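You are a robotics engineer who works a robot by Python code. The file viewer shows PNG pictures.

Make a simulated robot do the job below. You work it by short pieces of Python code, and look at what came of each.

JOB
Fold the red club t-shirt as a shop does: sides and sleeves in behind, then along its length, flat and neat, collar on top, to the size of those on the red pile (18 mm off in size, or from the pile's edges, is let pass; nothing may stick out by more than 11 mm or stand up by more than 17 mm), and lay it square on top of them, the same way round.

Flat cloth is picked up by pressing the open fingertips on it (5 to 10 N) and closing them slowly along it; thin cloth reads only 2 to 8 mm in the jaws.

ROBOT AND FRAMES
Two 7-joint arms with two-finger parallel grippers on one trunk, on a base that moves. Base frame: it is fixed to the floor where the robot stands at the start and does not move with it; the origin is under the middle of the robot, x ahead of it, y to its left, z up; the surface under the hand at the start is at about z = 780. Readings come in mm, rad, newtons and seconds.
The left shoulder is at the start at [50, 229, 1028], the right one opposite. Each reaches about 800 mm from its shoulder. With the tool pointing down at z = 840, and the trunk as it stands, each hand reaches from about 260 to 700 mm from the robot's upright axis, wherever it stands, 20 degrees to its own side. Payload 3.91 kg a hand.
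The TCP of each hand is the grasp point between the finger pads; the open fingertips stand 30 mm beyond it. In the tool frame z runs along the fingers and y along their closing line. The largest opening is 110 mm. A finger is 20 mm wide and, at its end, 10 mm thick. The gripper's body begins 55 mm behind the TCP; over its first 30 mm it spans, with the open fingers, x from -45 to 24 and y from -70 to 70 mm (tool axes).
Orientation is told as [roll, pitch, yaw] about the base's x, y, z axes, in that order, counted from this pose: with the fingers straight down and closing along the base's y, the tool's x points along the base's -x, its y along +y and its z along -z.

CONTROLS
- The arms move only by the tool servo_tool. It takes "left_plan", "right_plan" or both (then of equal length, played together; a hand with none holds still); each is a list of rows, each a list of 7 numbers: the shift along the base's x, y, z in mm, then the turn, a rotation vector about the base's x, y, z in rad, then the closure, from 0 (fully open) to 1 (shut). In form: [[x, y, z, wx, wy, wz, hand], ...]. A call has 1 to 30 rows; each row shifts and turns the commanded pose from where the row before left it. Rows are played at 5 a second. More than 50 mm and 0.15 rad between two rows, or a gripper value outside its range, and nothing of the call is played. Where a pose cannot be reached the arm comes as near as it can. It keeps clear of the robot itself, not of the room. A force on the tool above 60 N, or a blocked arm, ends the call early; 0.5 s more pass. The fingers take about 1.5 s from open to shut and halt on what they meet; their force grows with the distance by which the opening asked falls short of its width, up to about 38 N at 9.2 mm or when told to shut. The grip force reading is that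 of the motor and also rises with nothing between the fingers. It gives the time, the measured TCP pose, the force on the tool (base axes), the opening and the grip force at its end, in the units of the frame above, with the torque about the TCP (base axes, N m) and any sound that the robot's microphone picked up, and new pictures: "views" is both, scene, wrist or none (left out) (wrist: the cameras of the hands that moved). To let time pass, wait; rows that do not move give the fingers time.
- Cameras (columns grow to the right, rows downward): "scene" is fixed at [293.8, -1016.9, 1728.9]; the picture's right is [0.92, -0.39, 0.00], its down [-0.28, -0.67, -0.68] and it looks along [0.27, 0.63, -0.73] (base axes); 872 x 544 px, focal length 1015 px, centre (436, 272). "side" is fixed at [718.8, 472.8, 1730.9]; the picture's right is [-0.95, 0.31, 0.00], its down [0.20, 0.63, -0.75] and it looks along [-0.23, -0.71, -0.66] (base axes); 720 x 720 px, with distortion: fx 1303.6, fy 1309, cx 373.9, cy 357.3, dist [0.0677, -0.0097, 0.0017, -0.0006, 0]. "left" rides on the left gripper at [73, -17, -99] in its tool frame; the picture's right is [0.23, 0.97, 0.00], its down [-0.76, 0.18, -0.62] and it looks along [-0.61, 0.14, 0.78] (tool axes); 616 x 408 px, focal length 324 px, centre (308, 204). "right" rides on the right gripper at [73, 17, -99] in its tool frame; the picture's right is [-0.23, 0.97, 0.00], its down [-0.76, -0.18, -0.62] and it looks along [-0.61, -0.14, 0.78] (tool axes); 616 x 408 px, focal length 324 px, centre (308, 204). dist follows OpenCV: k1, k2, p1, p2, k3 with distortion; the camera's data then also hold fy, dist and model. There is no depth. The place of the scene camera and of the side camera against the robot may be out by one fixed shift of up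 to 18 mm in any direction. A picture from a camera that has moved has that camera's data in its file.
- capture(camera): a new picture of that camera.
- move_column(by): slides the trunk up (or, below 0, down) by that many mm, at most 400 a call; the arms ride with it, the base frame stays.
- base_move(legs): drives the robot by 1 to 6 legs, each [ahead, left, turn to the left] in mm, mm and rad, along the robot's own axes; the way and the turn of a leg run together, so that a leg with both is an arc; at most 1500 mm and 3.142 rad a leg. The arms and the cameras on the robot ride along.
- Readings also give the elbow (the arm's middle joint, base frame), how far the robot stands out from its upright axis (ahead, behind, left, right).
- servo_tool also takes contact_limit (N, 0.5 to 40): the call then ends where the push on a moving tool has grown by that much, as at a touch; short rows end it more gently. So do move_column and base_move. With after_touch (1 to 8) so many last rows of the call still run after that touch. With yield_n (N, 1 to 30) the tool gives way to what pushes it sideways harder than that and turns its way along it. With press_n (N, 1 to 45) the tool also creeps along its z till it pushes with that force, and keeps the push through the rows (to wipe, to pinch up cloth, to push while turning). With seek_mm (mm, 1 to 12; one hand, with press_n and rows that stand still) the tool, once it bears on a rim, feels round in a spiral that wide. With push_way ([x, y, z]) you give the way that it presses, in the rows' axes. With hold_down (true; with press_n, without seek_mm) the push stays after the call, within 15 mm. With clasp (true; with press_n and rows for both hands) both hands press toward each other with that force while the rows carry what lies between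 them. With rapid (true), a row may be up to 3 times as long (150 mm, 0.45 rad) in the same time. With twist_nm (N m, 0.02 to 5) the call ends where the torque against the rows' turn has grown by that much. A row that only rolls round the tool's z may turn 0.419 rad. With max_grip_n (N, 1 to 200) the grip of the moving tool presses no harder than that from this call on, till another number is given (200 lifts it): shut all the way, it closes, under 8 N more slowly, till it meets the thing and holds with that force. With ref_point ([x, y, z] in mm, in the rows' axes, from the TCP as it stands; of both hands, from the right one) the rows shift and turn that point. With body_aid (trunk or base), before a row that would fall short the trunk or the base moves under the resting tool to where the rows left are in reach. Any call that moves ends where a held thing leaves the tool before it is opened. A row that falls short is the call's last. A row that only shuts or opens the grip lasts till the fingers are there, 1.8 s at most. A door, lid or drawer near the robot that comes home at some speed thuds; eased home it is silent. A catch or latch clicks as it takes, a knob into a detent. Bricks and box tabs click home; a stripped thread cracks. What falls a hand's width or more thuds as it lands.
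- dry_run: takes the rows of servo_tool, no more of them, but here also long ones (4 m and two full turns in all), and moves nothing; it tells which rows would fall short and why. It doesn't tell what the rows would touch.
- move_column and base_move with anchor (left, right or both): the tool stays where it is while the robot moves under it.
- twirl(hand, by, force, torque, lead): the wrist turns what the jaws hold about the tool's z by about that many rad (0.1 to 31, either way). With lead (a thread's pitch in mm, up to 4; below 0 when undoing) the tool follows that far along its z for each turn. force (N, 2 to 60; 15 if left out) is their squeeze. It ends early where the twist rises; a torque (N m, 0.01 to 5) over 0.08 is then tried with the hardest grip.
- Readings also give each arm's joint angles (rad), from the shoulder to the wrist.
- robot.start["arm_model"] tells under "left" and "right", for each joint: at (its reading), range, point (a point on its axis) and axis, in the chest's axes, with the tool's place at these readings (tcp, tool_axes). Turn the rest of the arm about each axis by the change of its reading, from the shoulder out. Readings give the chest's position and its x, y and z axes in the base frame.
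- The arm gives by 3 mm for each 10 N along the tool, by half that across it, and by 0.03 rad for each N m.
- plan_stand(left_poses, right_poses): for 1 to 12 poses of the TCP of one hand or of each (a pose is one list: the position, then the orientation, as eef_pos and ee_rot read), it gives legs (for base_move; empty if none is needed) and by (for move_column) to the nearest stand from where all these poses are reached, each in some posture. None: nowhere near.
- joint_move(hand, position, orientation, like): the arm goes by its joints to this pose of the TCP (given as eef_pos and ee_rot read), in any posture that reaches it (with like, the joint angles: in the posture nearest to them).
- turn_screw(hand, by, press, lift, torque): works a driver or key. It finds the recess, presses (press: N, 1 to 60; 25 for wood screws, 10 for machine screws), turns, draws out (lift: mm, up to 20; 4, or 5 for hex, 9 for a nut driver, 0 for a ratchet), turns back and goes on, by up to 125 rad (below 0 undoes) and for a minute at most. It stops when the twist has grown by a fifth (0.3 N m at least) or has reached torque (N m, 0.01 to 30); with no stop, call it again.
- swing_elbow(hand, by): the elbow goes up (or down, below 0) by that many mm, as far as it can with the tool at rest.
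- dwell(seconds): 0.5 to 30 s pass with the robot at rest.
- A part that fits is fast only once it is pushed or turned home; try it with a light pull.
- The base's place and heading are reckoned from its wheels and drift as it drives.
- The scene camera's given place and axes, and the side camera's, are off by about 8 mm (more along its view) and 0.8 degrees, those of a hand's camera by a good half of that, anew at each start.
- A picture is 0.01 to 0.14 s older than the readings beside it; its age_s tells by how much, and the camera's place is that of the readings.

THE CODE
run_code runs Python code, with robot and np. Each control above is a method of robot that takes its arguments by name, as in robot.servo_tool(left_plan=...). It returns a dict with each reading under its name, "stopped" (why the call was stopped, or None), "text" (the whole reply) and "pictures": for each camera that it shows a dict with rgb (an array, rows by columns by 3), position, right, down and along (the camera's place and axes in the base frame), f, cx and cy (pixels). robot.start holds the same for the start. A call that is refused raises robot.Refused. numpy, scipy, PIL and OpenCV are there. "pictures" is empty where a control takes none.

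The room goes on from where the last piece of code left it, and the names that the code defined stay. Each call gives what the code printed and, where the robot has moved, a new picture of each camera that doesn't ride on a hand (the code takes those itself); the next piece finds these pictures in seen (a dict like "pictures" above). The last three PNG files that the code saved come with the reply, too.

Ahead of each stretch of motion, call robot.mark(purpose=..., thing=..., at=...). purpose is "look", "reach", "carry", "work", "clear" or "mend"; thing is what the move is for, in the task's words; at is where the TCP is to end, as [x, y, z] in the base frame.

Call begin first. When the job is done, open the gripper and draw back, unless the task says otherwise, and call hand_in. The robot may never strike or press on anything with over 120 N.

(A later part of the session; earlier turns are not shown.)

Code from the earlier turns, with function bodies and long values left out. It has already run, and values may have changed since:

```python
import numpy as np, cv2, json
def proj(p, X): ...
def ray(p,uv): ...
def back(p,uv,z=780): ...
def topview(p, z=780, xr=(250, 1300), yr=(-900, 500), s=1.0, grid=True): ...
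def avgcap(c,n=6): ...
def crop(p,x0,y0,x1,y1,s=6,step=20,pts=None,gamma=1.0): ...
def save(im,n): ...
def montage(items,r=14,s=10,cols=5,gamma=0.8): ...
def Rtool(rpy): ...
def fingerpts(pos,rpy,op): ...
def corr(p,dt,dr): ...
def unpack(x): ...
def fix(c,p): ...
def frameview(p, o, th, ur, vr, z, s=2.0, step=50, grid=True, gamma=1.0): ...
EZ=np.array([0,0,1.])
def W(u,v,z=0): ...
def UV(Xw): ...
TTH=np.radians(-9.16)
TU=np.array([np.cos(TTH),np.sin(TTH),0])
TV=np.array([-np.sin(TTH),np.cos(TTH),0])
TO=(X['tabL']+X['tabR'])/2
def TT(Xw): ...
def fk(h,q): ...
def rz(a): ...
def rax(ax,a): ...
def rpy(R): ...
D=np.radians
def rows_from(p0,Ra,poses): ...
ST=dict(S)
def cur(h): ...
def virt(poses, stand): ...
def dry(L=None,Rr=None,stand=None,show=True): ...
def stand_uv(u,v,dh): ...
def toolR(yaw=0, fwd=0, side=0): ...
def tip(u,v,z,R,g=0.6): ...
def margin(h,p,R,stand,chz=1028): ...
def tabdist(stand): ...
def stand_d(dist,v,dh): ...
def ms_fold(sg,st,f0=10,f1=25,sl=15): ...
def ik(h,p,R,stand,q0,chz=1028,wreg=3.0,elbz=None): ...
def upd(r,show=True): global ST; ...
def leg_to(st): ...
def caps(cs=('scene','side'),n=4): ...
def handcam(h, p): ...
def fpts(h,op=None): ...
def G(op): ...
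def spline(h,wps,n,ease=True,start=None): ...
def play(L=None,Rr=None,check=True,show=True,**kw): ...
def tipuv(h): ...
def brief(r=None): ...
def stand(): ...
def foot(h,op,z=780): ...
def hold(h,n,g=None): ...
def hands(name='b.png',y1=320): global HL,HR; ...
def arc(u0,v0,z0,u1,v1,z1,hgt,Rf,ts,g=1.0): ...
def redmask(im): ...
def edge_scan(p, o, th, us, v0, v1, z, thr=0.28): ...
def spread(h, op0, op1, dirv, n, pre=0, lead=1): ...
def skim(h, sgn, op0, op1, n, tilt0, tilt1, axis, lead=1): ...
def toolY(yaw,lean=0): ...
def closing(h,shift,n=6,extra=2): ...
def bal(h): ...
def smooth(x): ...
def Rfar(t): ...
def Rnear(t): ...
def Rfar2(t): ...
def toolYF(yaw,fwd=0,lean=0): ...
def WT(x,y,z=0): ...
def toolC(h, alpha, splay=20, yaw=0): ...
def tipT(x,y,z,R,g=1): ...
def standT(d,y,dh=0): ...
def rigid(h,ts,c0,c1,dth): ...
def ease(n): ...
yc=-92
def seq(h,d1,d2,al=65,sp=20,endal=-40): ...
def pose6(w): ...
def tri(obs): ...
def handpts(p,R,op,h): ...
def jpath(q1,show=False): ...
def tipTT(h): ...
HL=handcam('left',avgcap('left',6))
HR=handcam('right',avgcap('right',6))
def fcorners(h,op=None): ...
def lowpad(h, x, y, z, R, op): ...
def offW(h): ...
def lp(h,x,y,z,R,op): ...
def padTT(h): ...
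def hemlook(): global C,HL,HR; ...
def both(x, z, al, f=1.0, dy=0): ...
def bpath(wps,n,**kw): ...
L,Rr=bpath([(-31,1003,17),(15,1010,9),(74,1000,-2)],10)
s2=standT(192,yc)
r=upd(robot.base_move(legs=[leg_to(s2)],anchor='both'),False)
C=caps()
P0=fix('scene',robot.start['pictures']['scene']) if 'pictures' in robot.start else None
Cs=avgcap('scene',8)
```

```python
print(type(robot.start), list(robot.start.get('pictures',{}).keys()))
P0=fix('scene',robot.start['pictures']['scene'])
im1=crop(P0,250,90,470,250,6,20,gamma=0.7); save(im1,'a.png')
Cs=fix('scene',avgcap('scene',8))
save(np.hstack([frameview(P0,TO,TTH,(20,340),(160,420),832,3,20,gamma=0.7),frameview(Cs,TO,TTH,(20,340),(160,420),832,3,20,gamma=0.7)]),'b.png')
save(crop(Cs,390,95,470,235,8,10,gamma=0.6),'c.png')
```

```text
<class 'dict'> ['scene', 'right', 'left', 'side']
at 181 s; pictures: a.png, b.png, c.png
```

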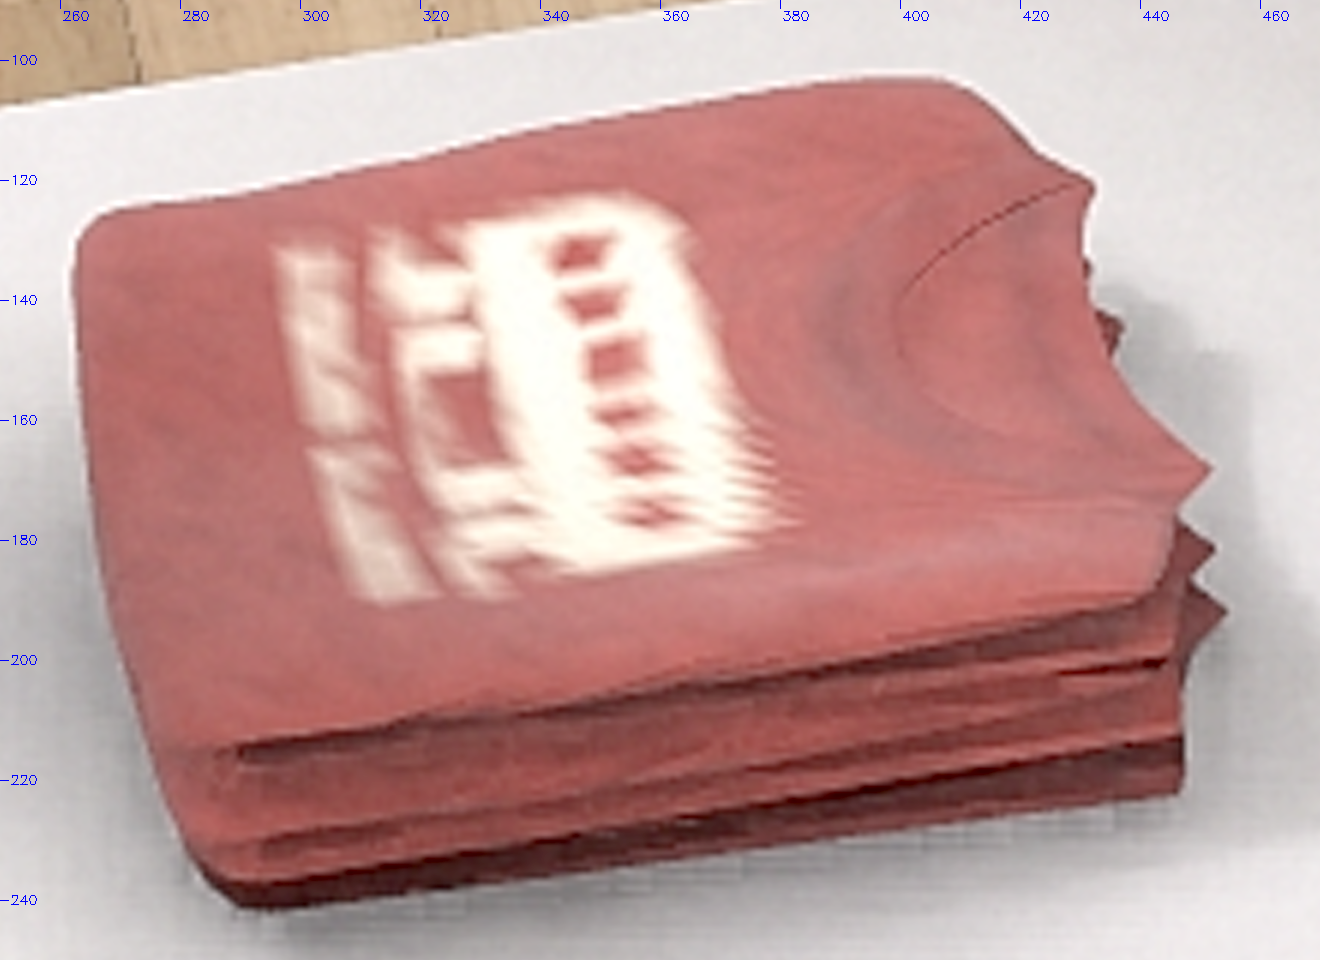

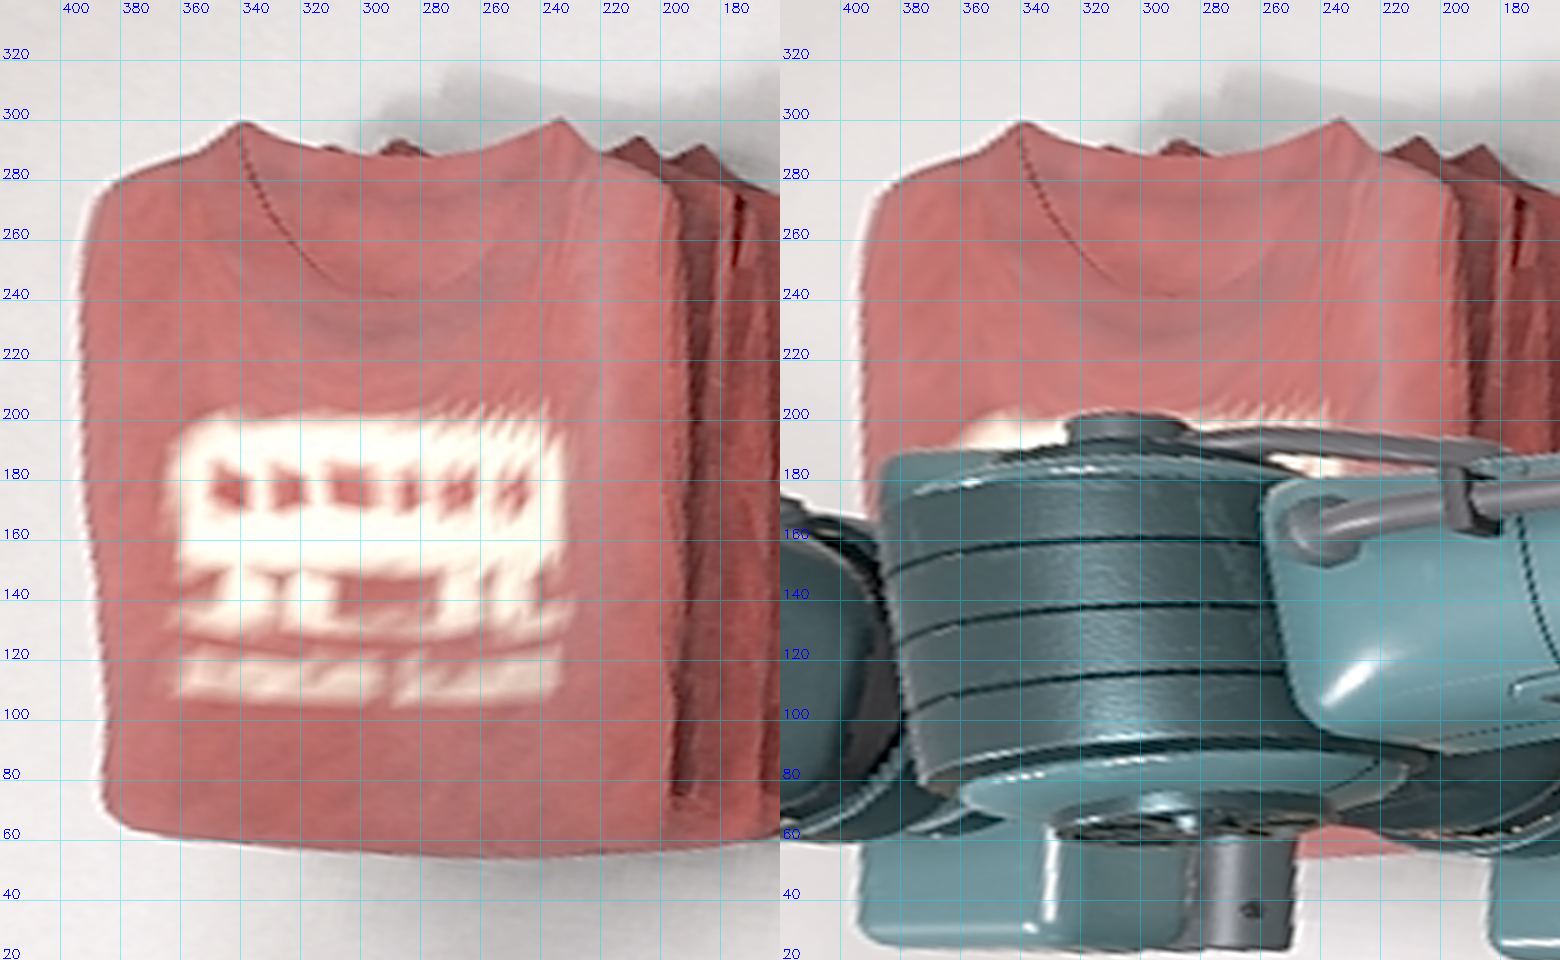

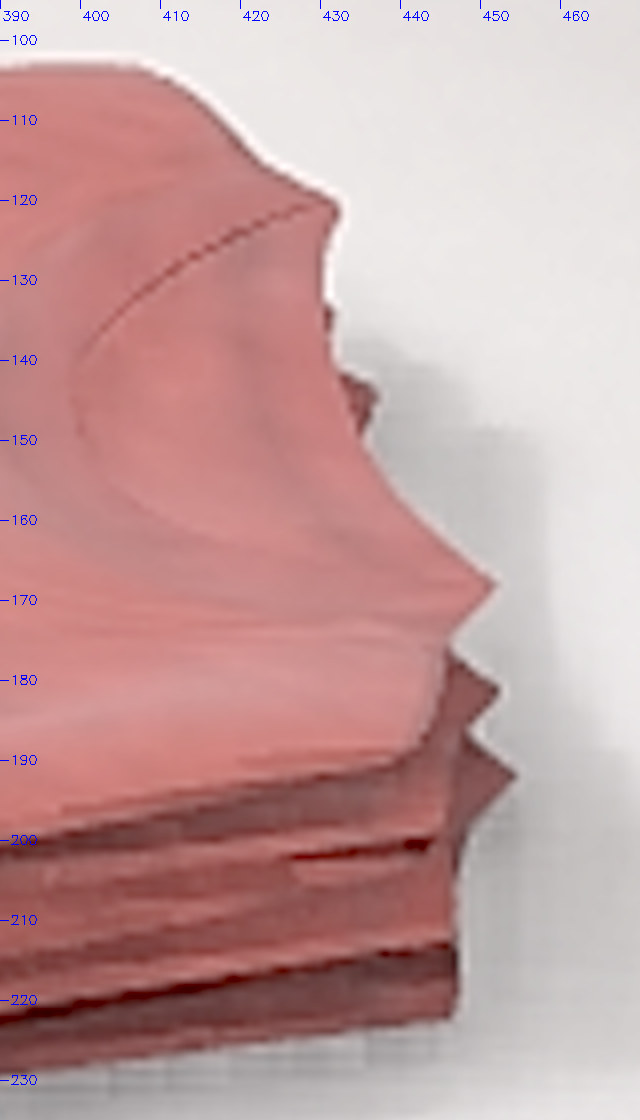

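```python
YL,YR=-29.5,-157.3
L,Rr=bpath([(120,992,-9),(166,970,-16),(214,930,-25),(247,884,-32)],16)
robot.mark(purpose='work',thing='red club t-shirt (fold along its length)',at=list(map(float,both(276,818,-38)[0][0])))
r=play(L=L,Rr=Rr)
print(tipTT('left'),tipTT('right'))
C=caps()
save(np.hstack([frameview(C['scene'],TO,TTH,(-20,420),(-260,120),790,1.8,50,gamma=0.8),frameview(C['side'],TO,TTH,(-20,420),(-300,80),790,1.8,50,gamma=0.8)]),'a.png')
hands('b.png',300)
```

```text
t 185.0 stopped: None {"left joints allow a turn about the tool's z of": [2.443, -3.84], "right joints allow a turn about the tool's z of": [3.84, -2.443]}
   left tip uvz [184.5  71.2 886.6] rot [-31.8  -0.8 -98.6] F [0.2, -0.1, -0.4] op 4.5 gf 9.9 q [ 1.73  0.26 -1.68  1.17  2.2  -1.89 -0.59]
   right tip uvz [198.8 -56.3 886.7] rot [32.1 -5.2 77.5] F [-0.1, 0.1, 0.1] op 4.2 gf 38.0 q [ 1.66  0.34 -1.56  1.25  2.16 -1.86 -0.52]
[246.24 -29.19 886.61] [ 240.2  -157.4   886.69]
at 186 s; pictures: scene, side, a.png, b.png
```

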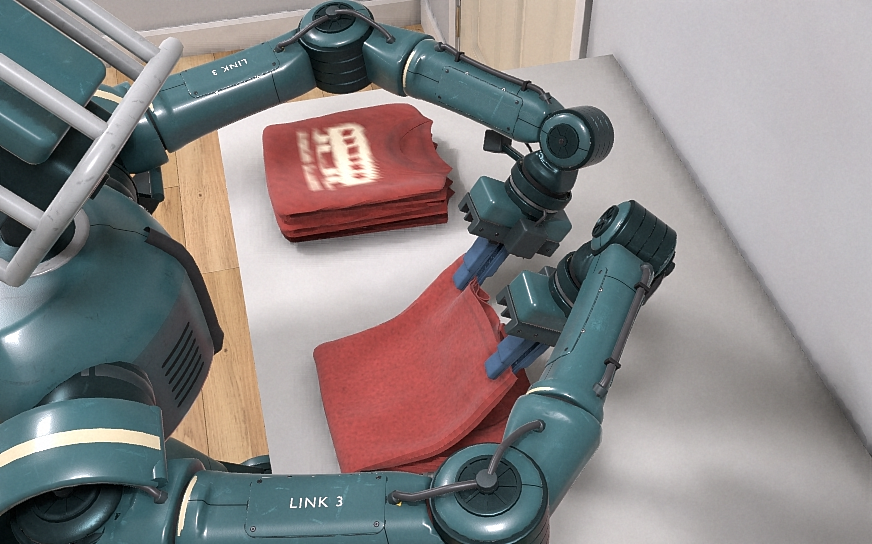

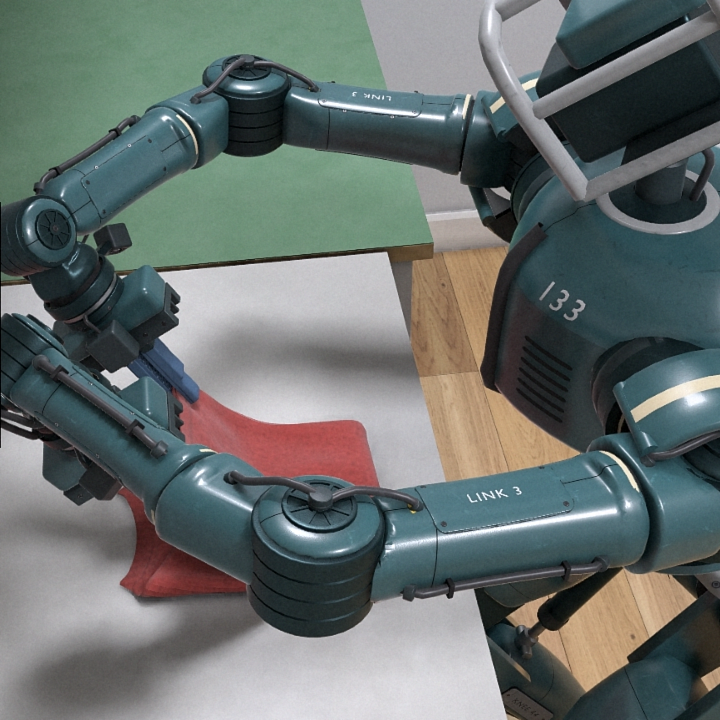

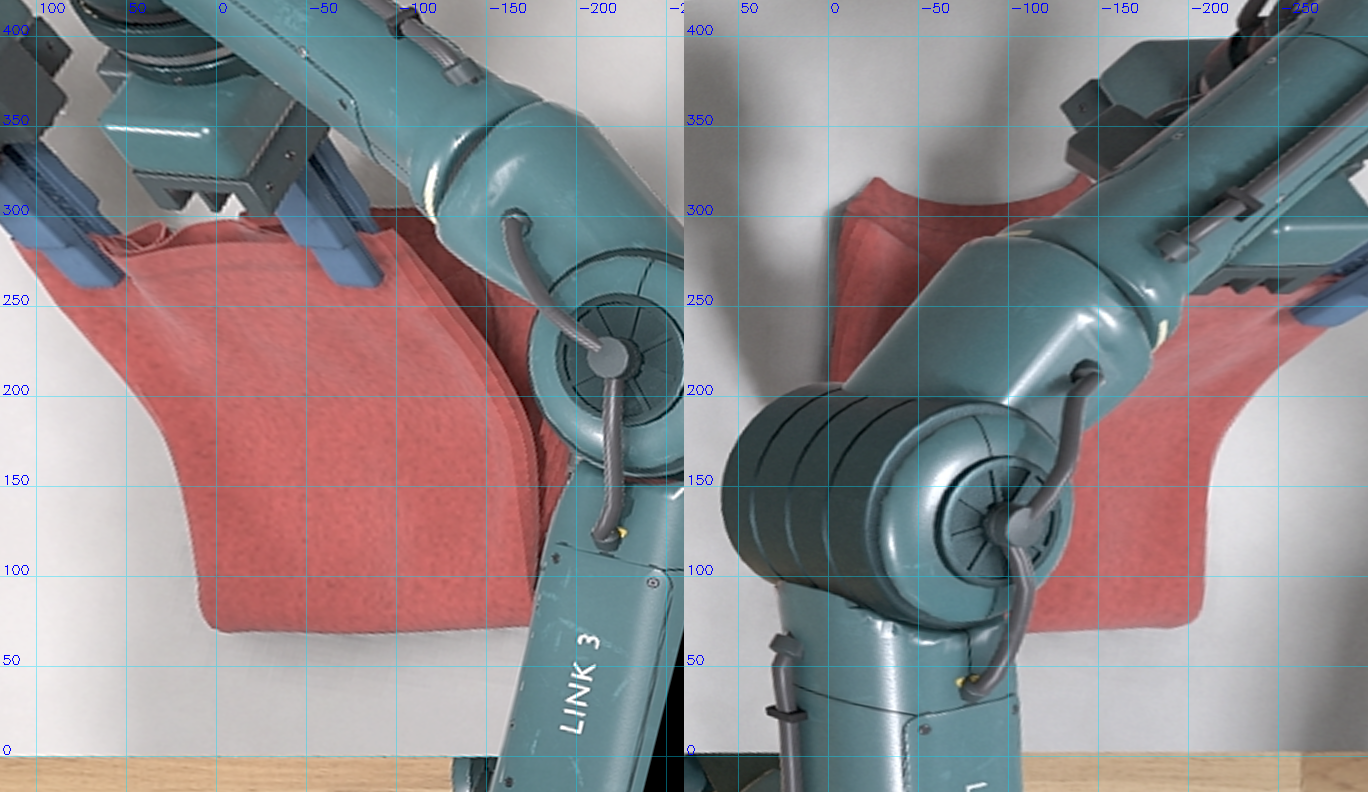

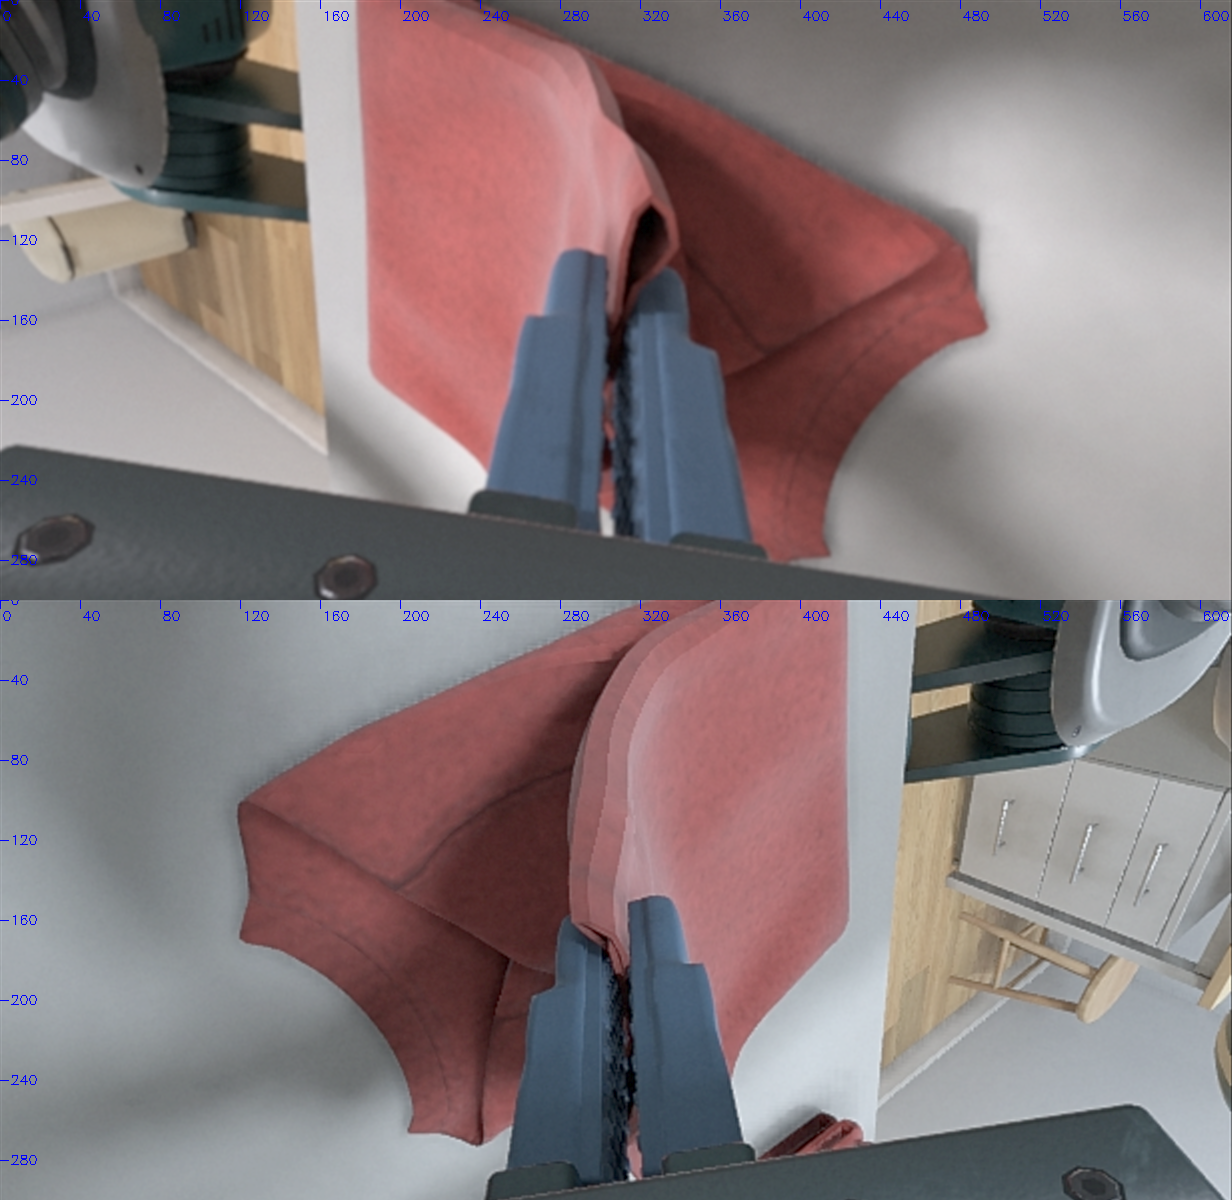

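```python
FC=np.vstack([fcorners('left')+offW('left'),fcorners('right')+offW('right')])
save(np.hstack([crop(C['scene'],440,240,540,400,6,20,gamma=0.7,pts=proj(C['scene'],FC)),crop(C['side'],130,330,230,490,6,20,gamma=0.7,pts=proj(C['side'],FC))]),'a.png')
for nm,obs in dict(Ltip=[(C['side'],(120,584)),(HL,(493,164.5))],Lsh=[(C['side'],(136,598)),(HL,(480,122))]).items():
    X,e=tri(obs); print(nm,TT(X).round(1),e)
print('HL',[TT(np.ravel(back(HL,np.array(u,float),z))).round(1) for u,z in(((493,164.5),782),((414.5,277),782))])
print('HR',[TT(np.ravel(back(HR,np.array(u,float),z))).round(1) for u,z in(((119.5,168),782),((205,266),782))])
print('side',[TT(np.ravel(back(C['side'],np.array(u,float),z))).round(1) for u,z in(((120,584),782),((118,493),782))],'scene',[TT(np.ravel(back(C['scene'],np.array(u,float),z))).round(1) for u,z in(((525.5,339),782),((558.5,415),782))])
```

```text
Ltip [324.6 -46.1 765.5] [0.3, 0.3]
Lsh [306.1 -21.8 773. ] [2.7, 2.7]
HL [array([323.1, -40. , 782. ]), array([ 323.5, -155.2,  782. ])]
HR [array([ 320.4, -151.9,  782. ]), array([317.1, -37.3, 782. ])]
side [array([322.2, -32.4, 782. ]), array([ 324.4, -146.9,  782. ])] scene [array([322.7, -37.8, 782. ]), array([ 325.5, -153.6,  782. ])]
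at 186 s; pictures: a.png
```

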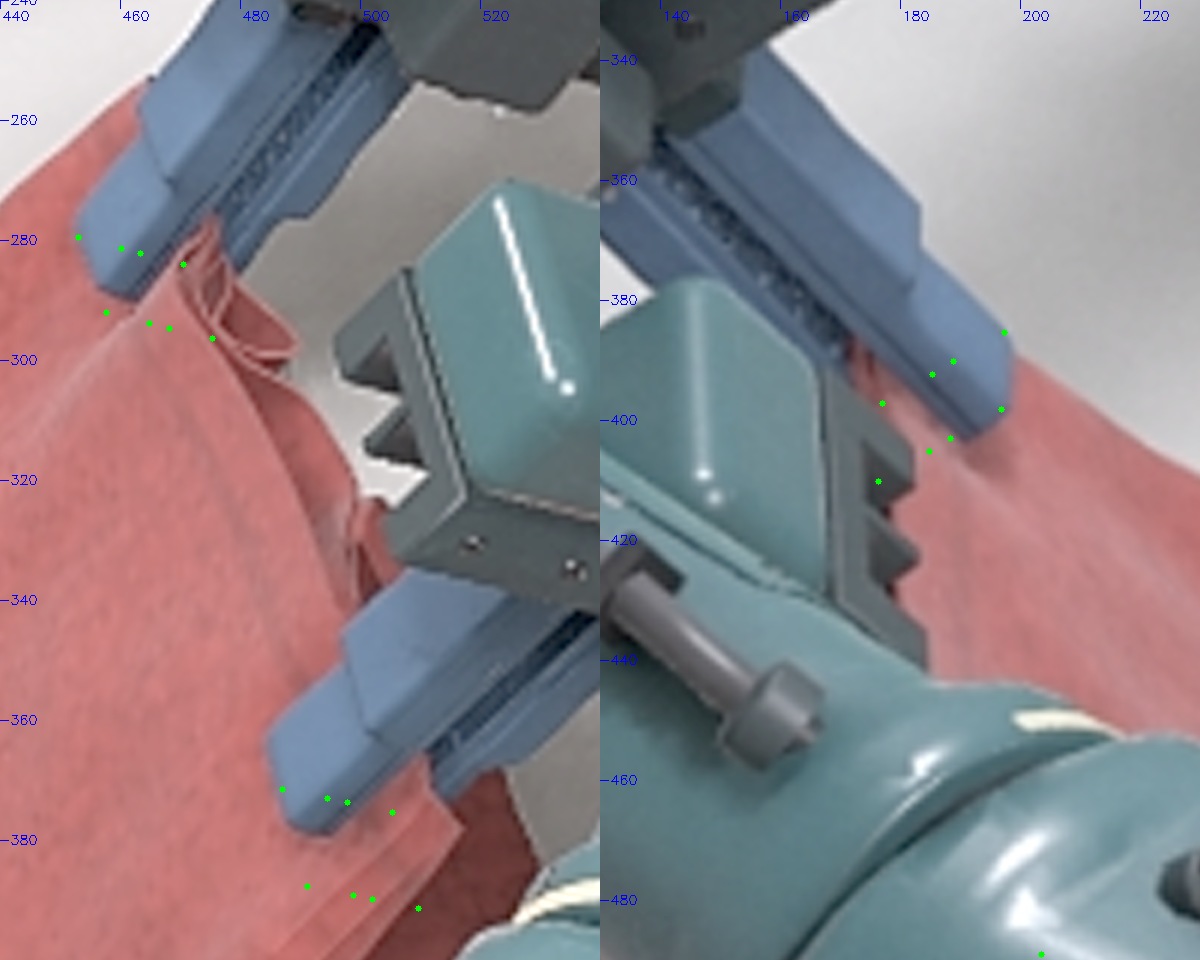

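```python
OFF={'left':np.array([0.5,4,-0.5]),'right':np.array([5,0,4.])}
YL,YR=-35.3,-165.5
L,Rr=bpath([(266,850,-36),(277,821,-39)],8)
r=play(L=L,Rr=Rr)
print(tipTT('left'),tipTT('right'))
C=caps()
save(np.hstack([frameview(C['scene'],TO,TTH,(20,380),(-240,60),800,2.6,20,gamma=0.8),frameview(C['side'],TO,TTH,(20,380),(-240,60),800,2.6,20,gamma=0.8)]),'a.png')
hands('b.png',300)
```

```text
t 192.0 stopped: None {"left joints allow a turn about the tool's z of": [2.094, -4.014], "right joints allow a turn about the tool's z of": [4.014, -2.269]}
   left tip uvz [215.8  70.2 822.3] rot [-39.1  -0.7 -98.5] F [0.4, 0.1, -0.3] op 4.5 gf 10.0 q [ 1.57  0.07 -1.72  0.75  2.13 -1.98 -0.82]
   right tip uvz [231.3 -60.  817.4] rot [38.9 -4.7 77.2] F [-0.2, 0.0, 0.2] op 4.2 gf 38.2 q [ 1.51  0.21 -1.59  0.91  2.09 -1.94 -0.75]
[276.92 -35.18 822.31] [ 271.8  -166.13  817.43]
at 194 s; pictures: scene, side, a.png, b.png
```

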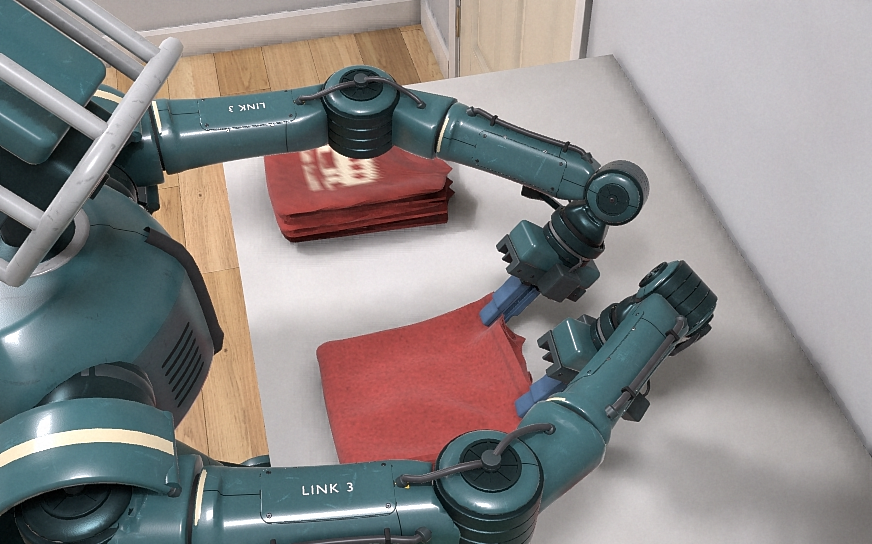

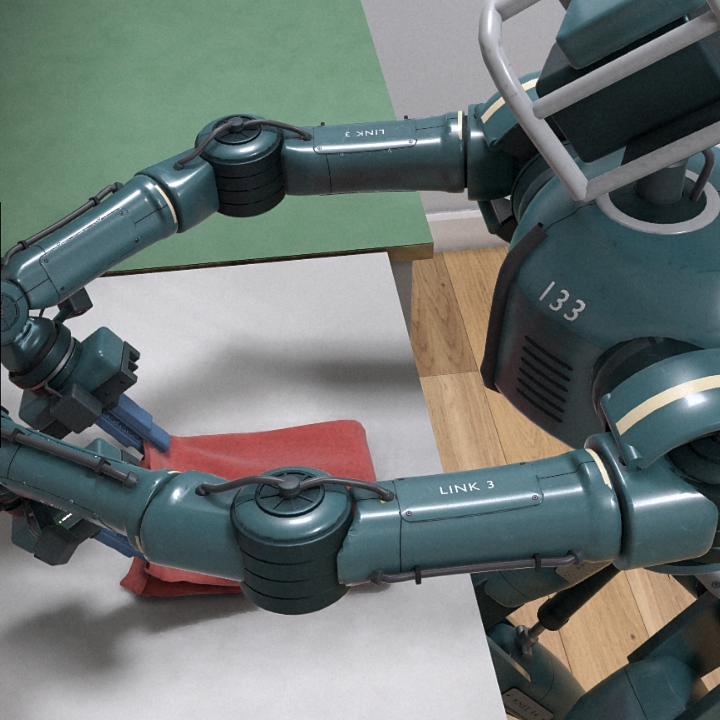

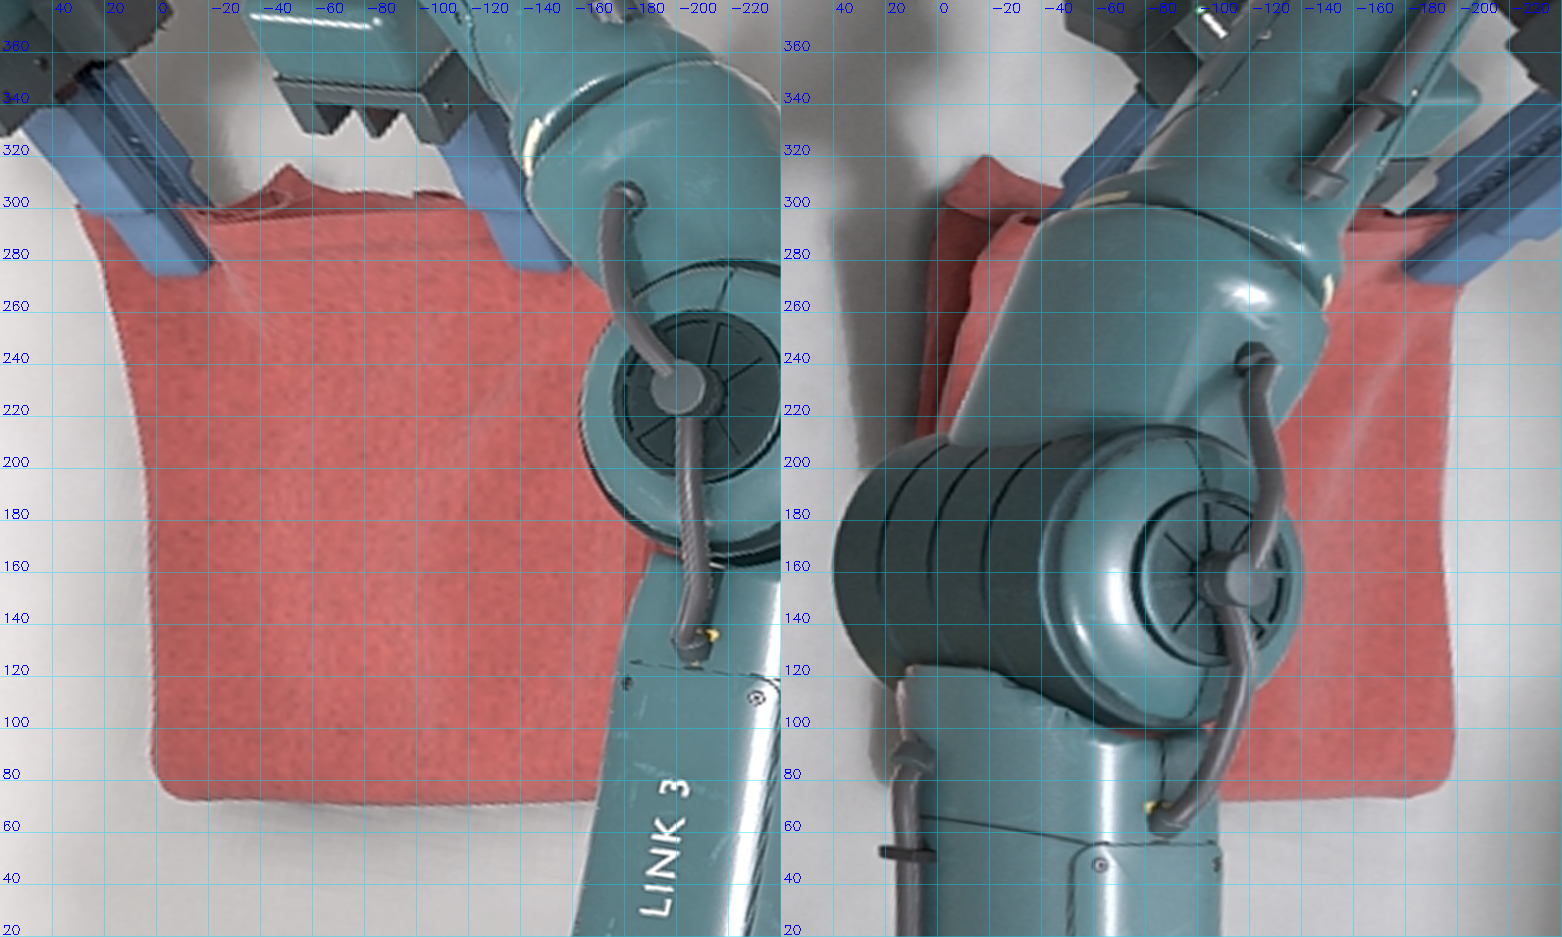

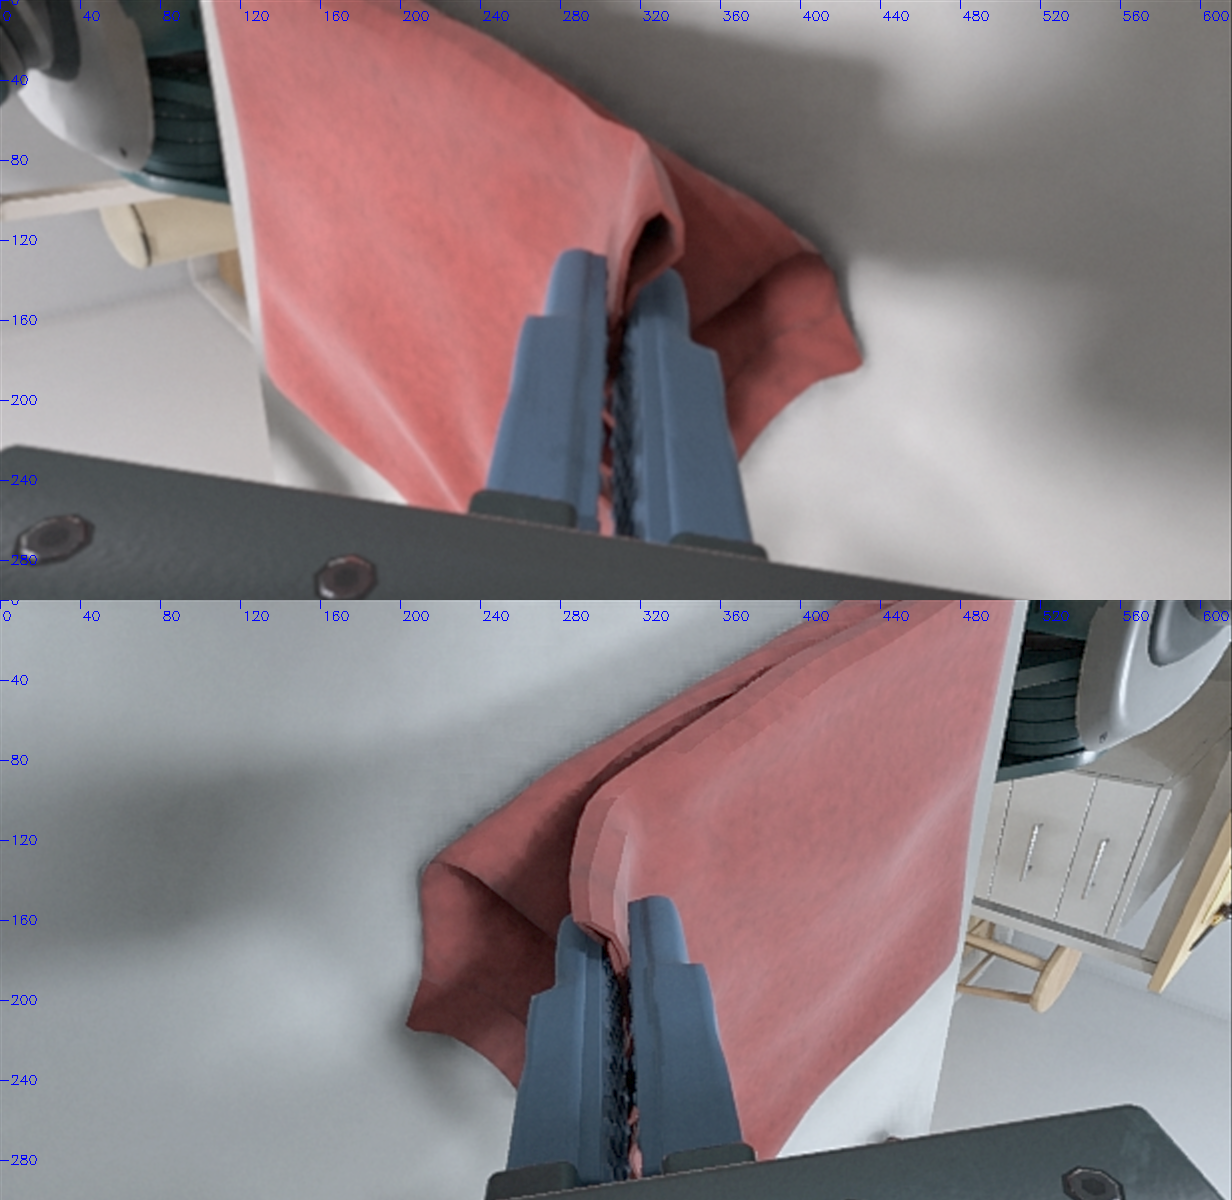

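```python
def release(h,steps):
    # steps: (opening, dx, dz, lean change); the far pad's tip is the reference point
    p,R=cur(h); s=1 if R[:,1]@TU>0 else -1
    ref=p+R@np.array([0,s*ST[h+'_opening']/2,30]); out=[]
    for op,dx,dz,da in steps:
        Rn=rax(TV,-D(da))@R
        out.append((ref+dx*TU+dz*EZ-Rn@np.array([0,s*op/2,30]),Rn,G(op)))
    return out
steps=[(14,0,0,0),(22,0,0,0),(30,2,0,0),(34,8,2,0),(36,16,6,1),(38,24,12,3),(40,31,22,7),(44,34,36,12),(50,32,52,18)]
L=release('left',steps); Rr=release('right',steps)
robot.mark(purpose='clear',thing='red club t-shirt',at=list(map(float,L[-1][0])))
r=play(L=L,Rr=Rr)
print(tipTT('left'),tipTT('right'))
C=caps()
save(np.hstack([frameview(C['scene'],TO,TTH,(20,380),(-240,60),800,2.6,20,gamma=0.8),frameview(C['side'],TO,TTH,(20,380),(-240,60),800,2.6,20,gamma=0.8)]),'a.png')
hands('b.png',300)
```

```text
t 195.8 stopped: None {"left joints allow a turn about the tool's z of": [2.443, -4.014], "right joints allow a turn about the tool's z of": [4.014, -2.443]}
   left tip uvz [226.3  71.5 882.4] rot [-20.8  -0.9 -98.9] F [0.4, 0.2, -0.6] op 49.9 gf 0.1 q [ 1.76  0.23 -1.7   1.12  2.07 -1.79 -0.65]
   right tip uvz [241.6 -57.7 877.5] rot [21.  -5.7 78.9] F [0.0, 0.1, 0.0] op 49.6 gf 0.1 q [ 1.68  0.35 -1.57  1.24  2.02 -1.78 -0.61]
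[287.56 -35.5  882.36] [ 282.26 -165.52  877.53]
at 196 s; pictures: scene, side, a.png, b.png
```

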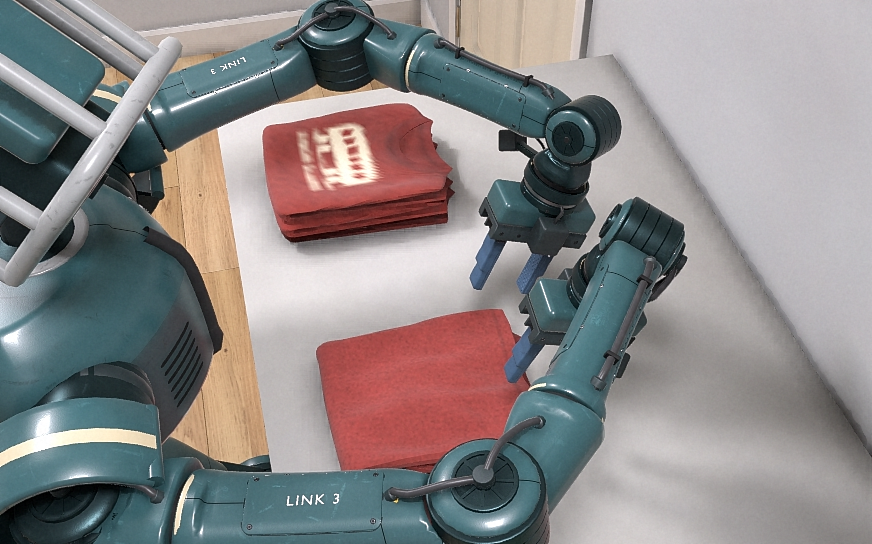

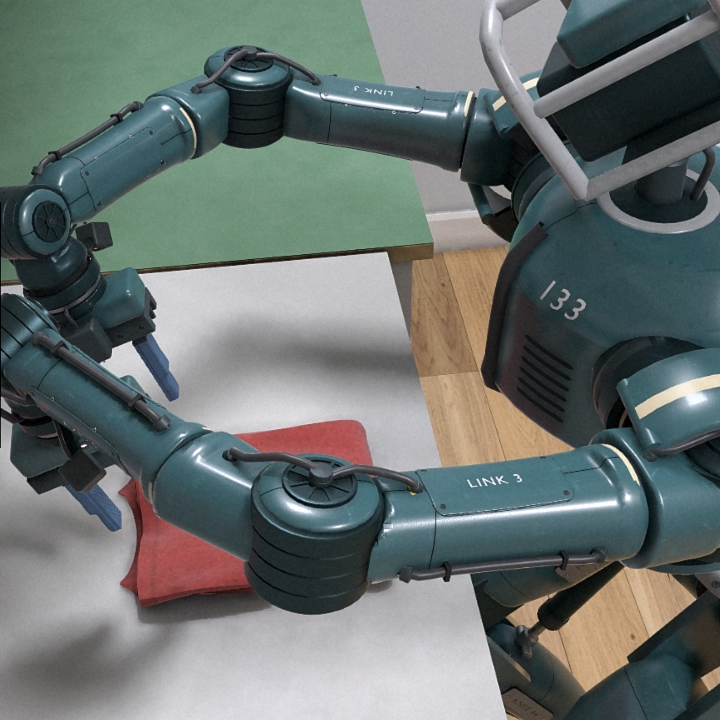

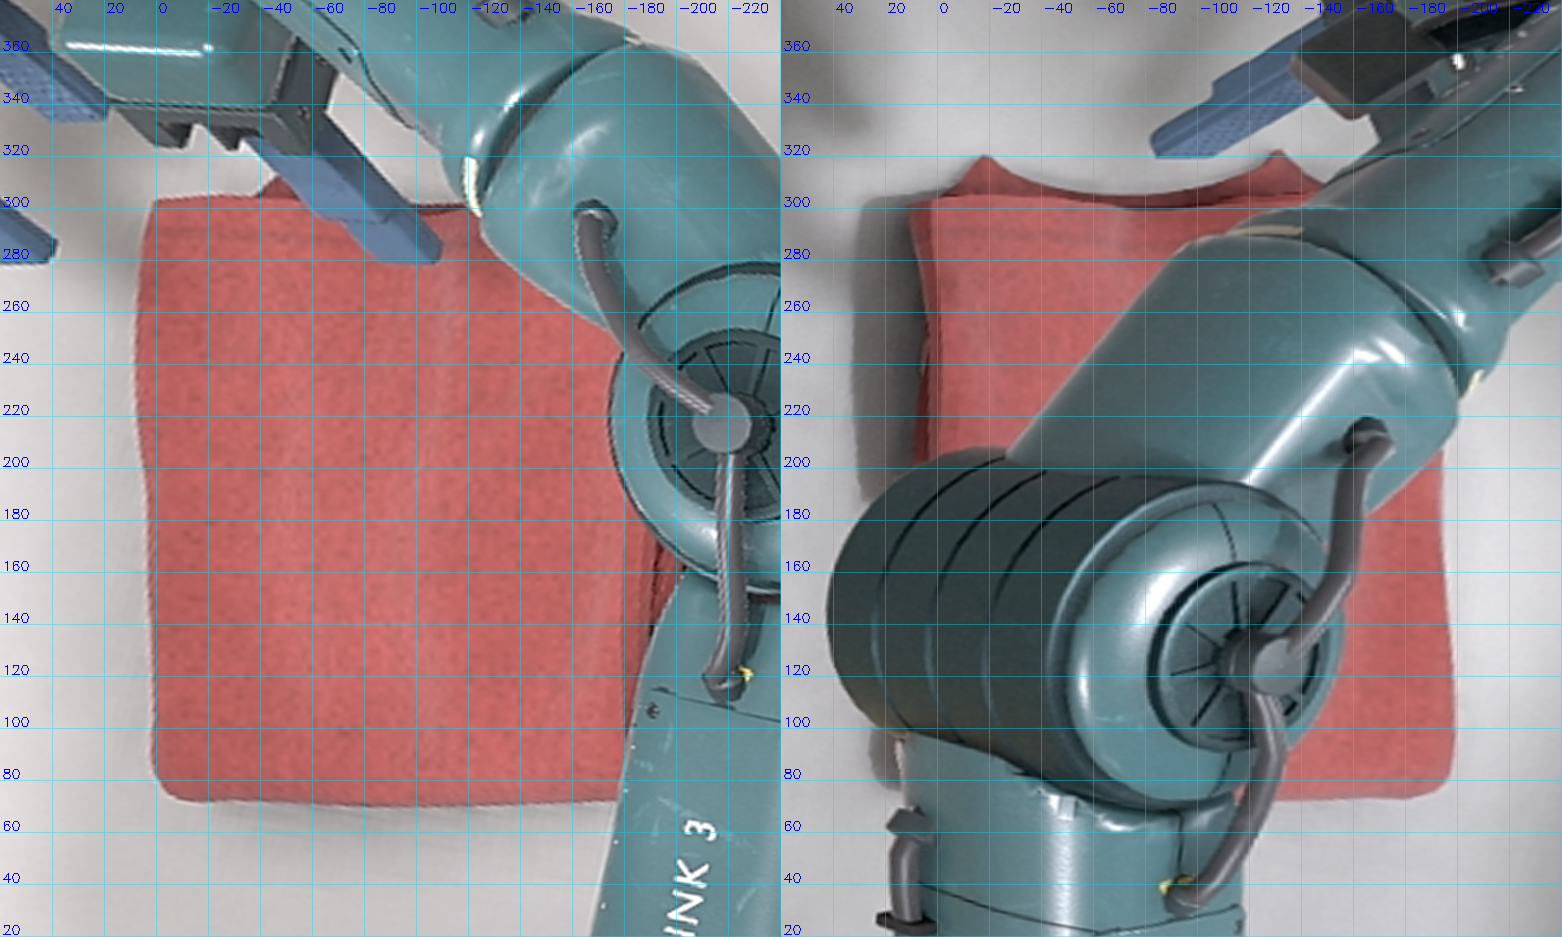

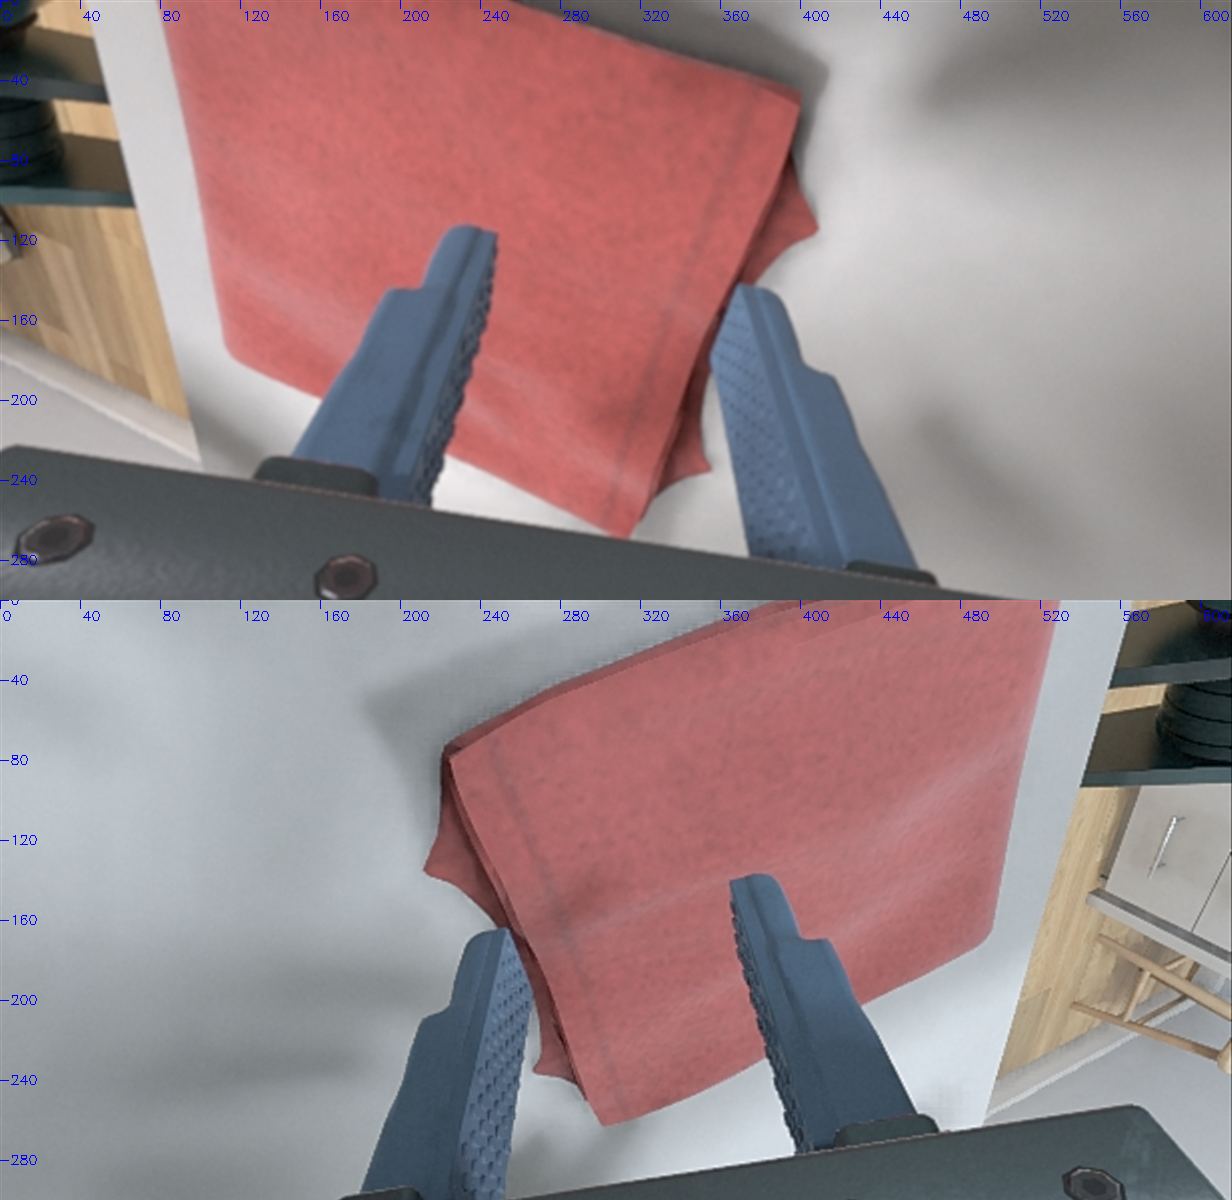

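```python
C=caps(n=6)
save(np.hstack([crop(C['scene'],470,295,540,365,10,10,gamma=0.7),crop(C['side'],105,550,175,620,10,10,gamma=0.7)]),'a.png')
save(np.hstack([crop(HL,330,20,430,140,6,10,gamma=0.7),crop(HR,195,45,295,165,6,10,gamma=0.7),crop(HR,250,170,350,290,6,10,gamma=0.7)]),'b.png')
for nm,obs in dict(hemL=[(C['side'],(141,606)),(C['scene'],(503,309))],hemL2=[(HL,(399.5,52)),(HR,(301.5,262))],hemR=[(HL,(314,268)),(HR,(225,79))],
   tipL=[(HL,(409,114)),(HR,(267,235))],tipR=[(HL,(355.5,234)),(HR,(212,135))]).items():
    X,e=tri(obs); print(nm,TT(X).round(1),e)
```

```text
hemL [304.3   5.  794.1] [2.2, 2.2]
hemL2 [301.1  -2.7 799.8] [2.4, 2.4]
hemR [ 300.5 -191.6  805.7] [1.1, 1.1]
tipL [320.2 -39.2 782. ] [2.7, 2.7]
tipR [ 322.2 -152.7  783.8] [1.3, 1.3]
at 196 s; pictures: a.png, b.png
```

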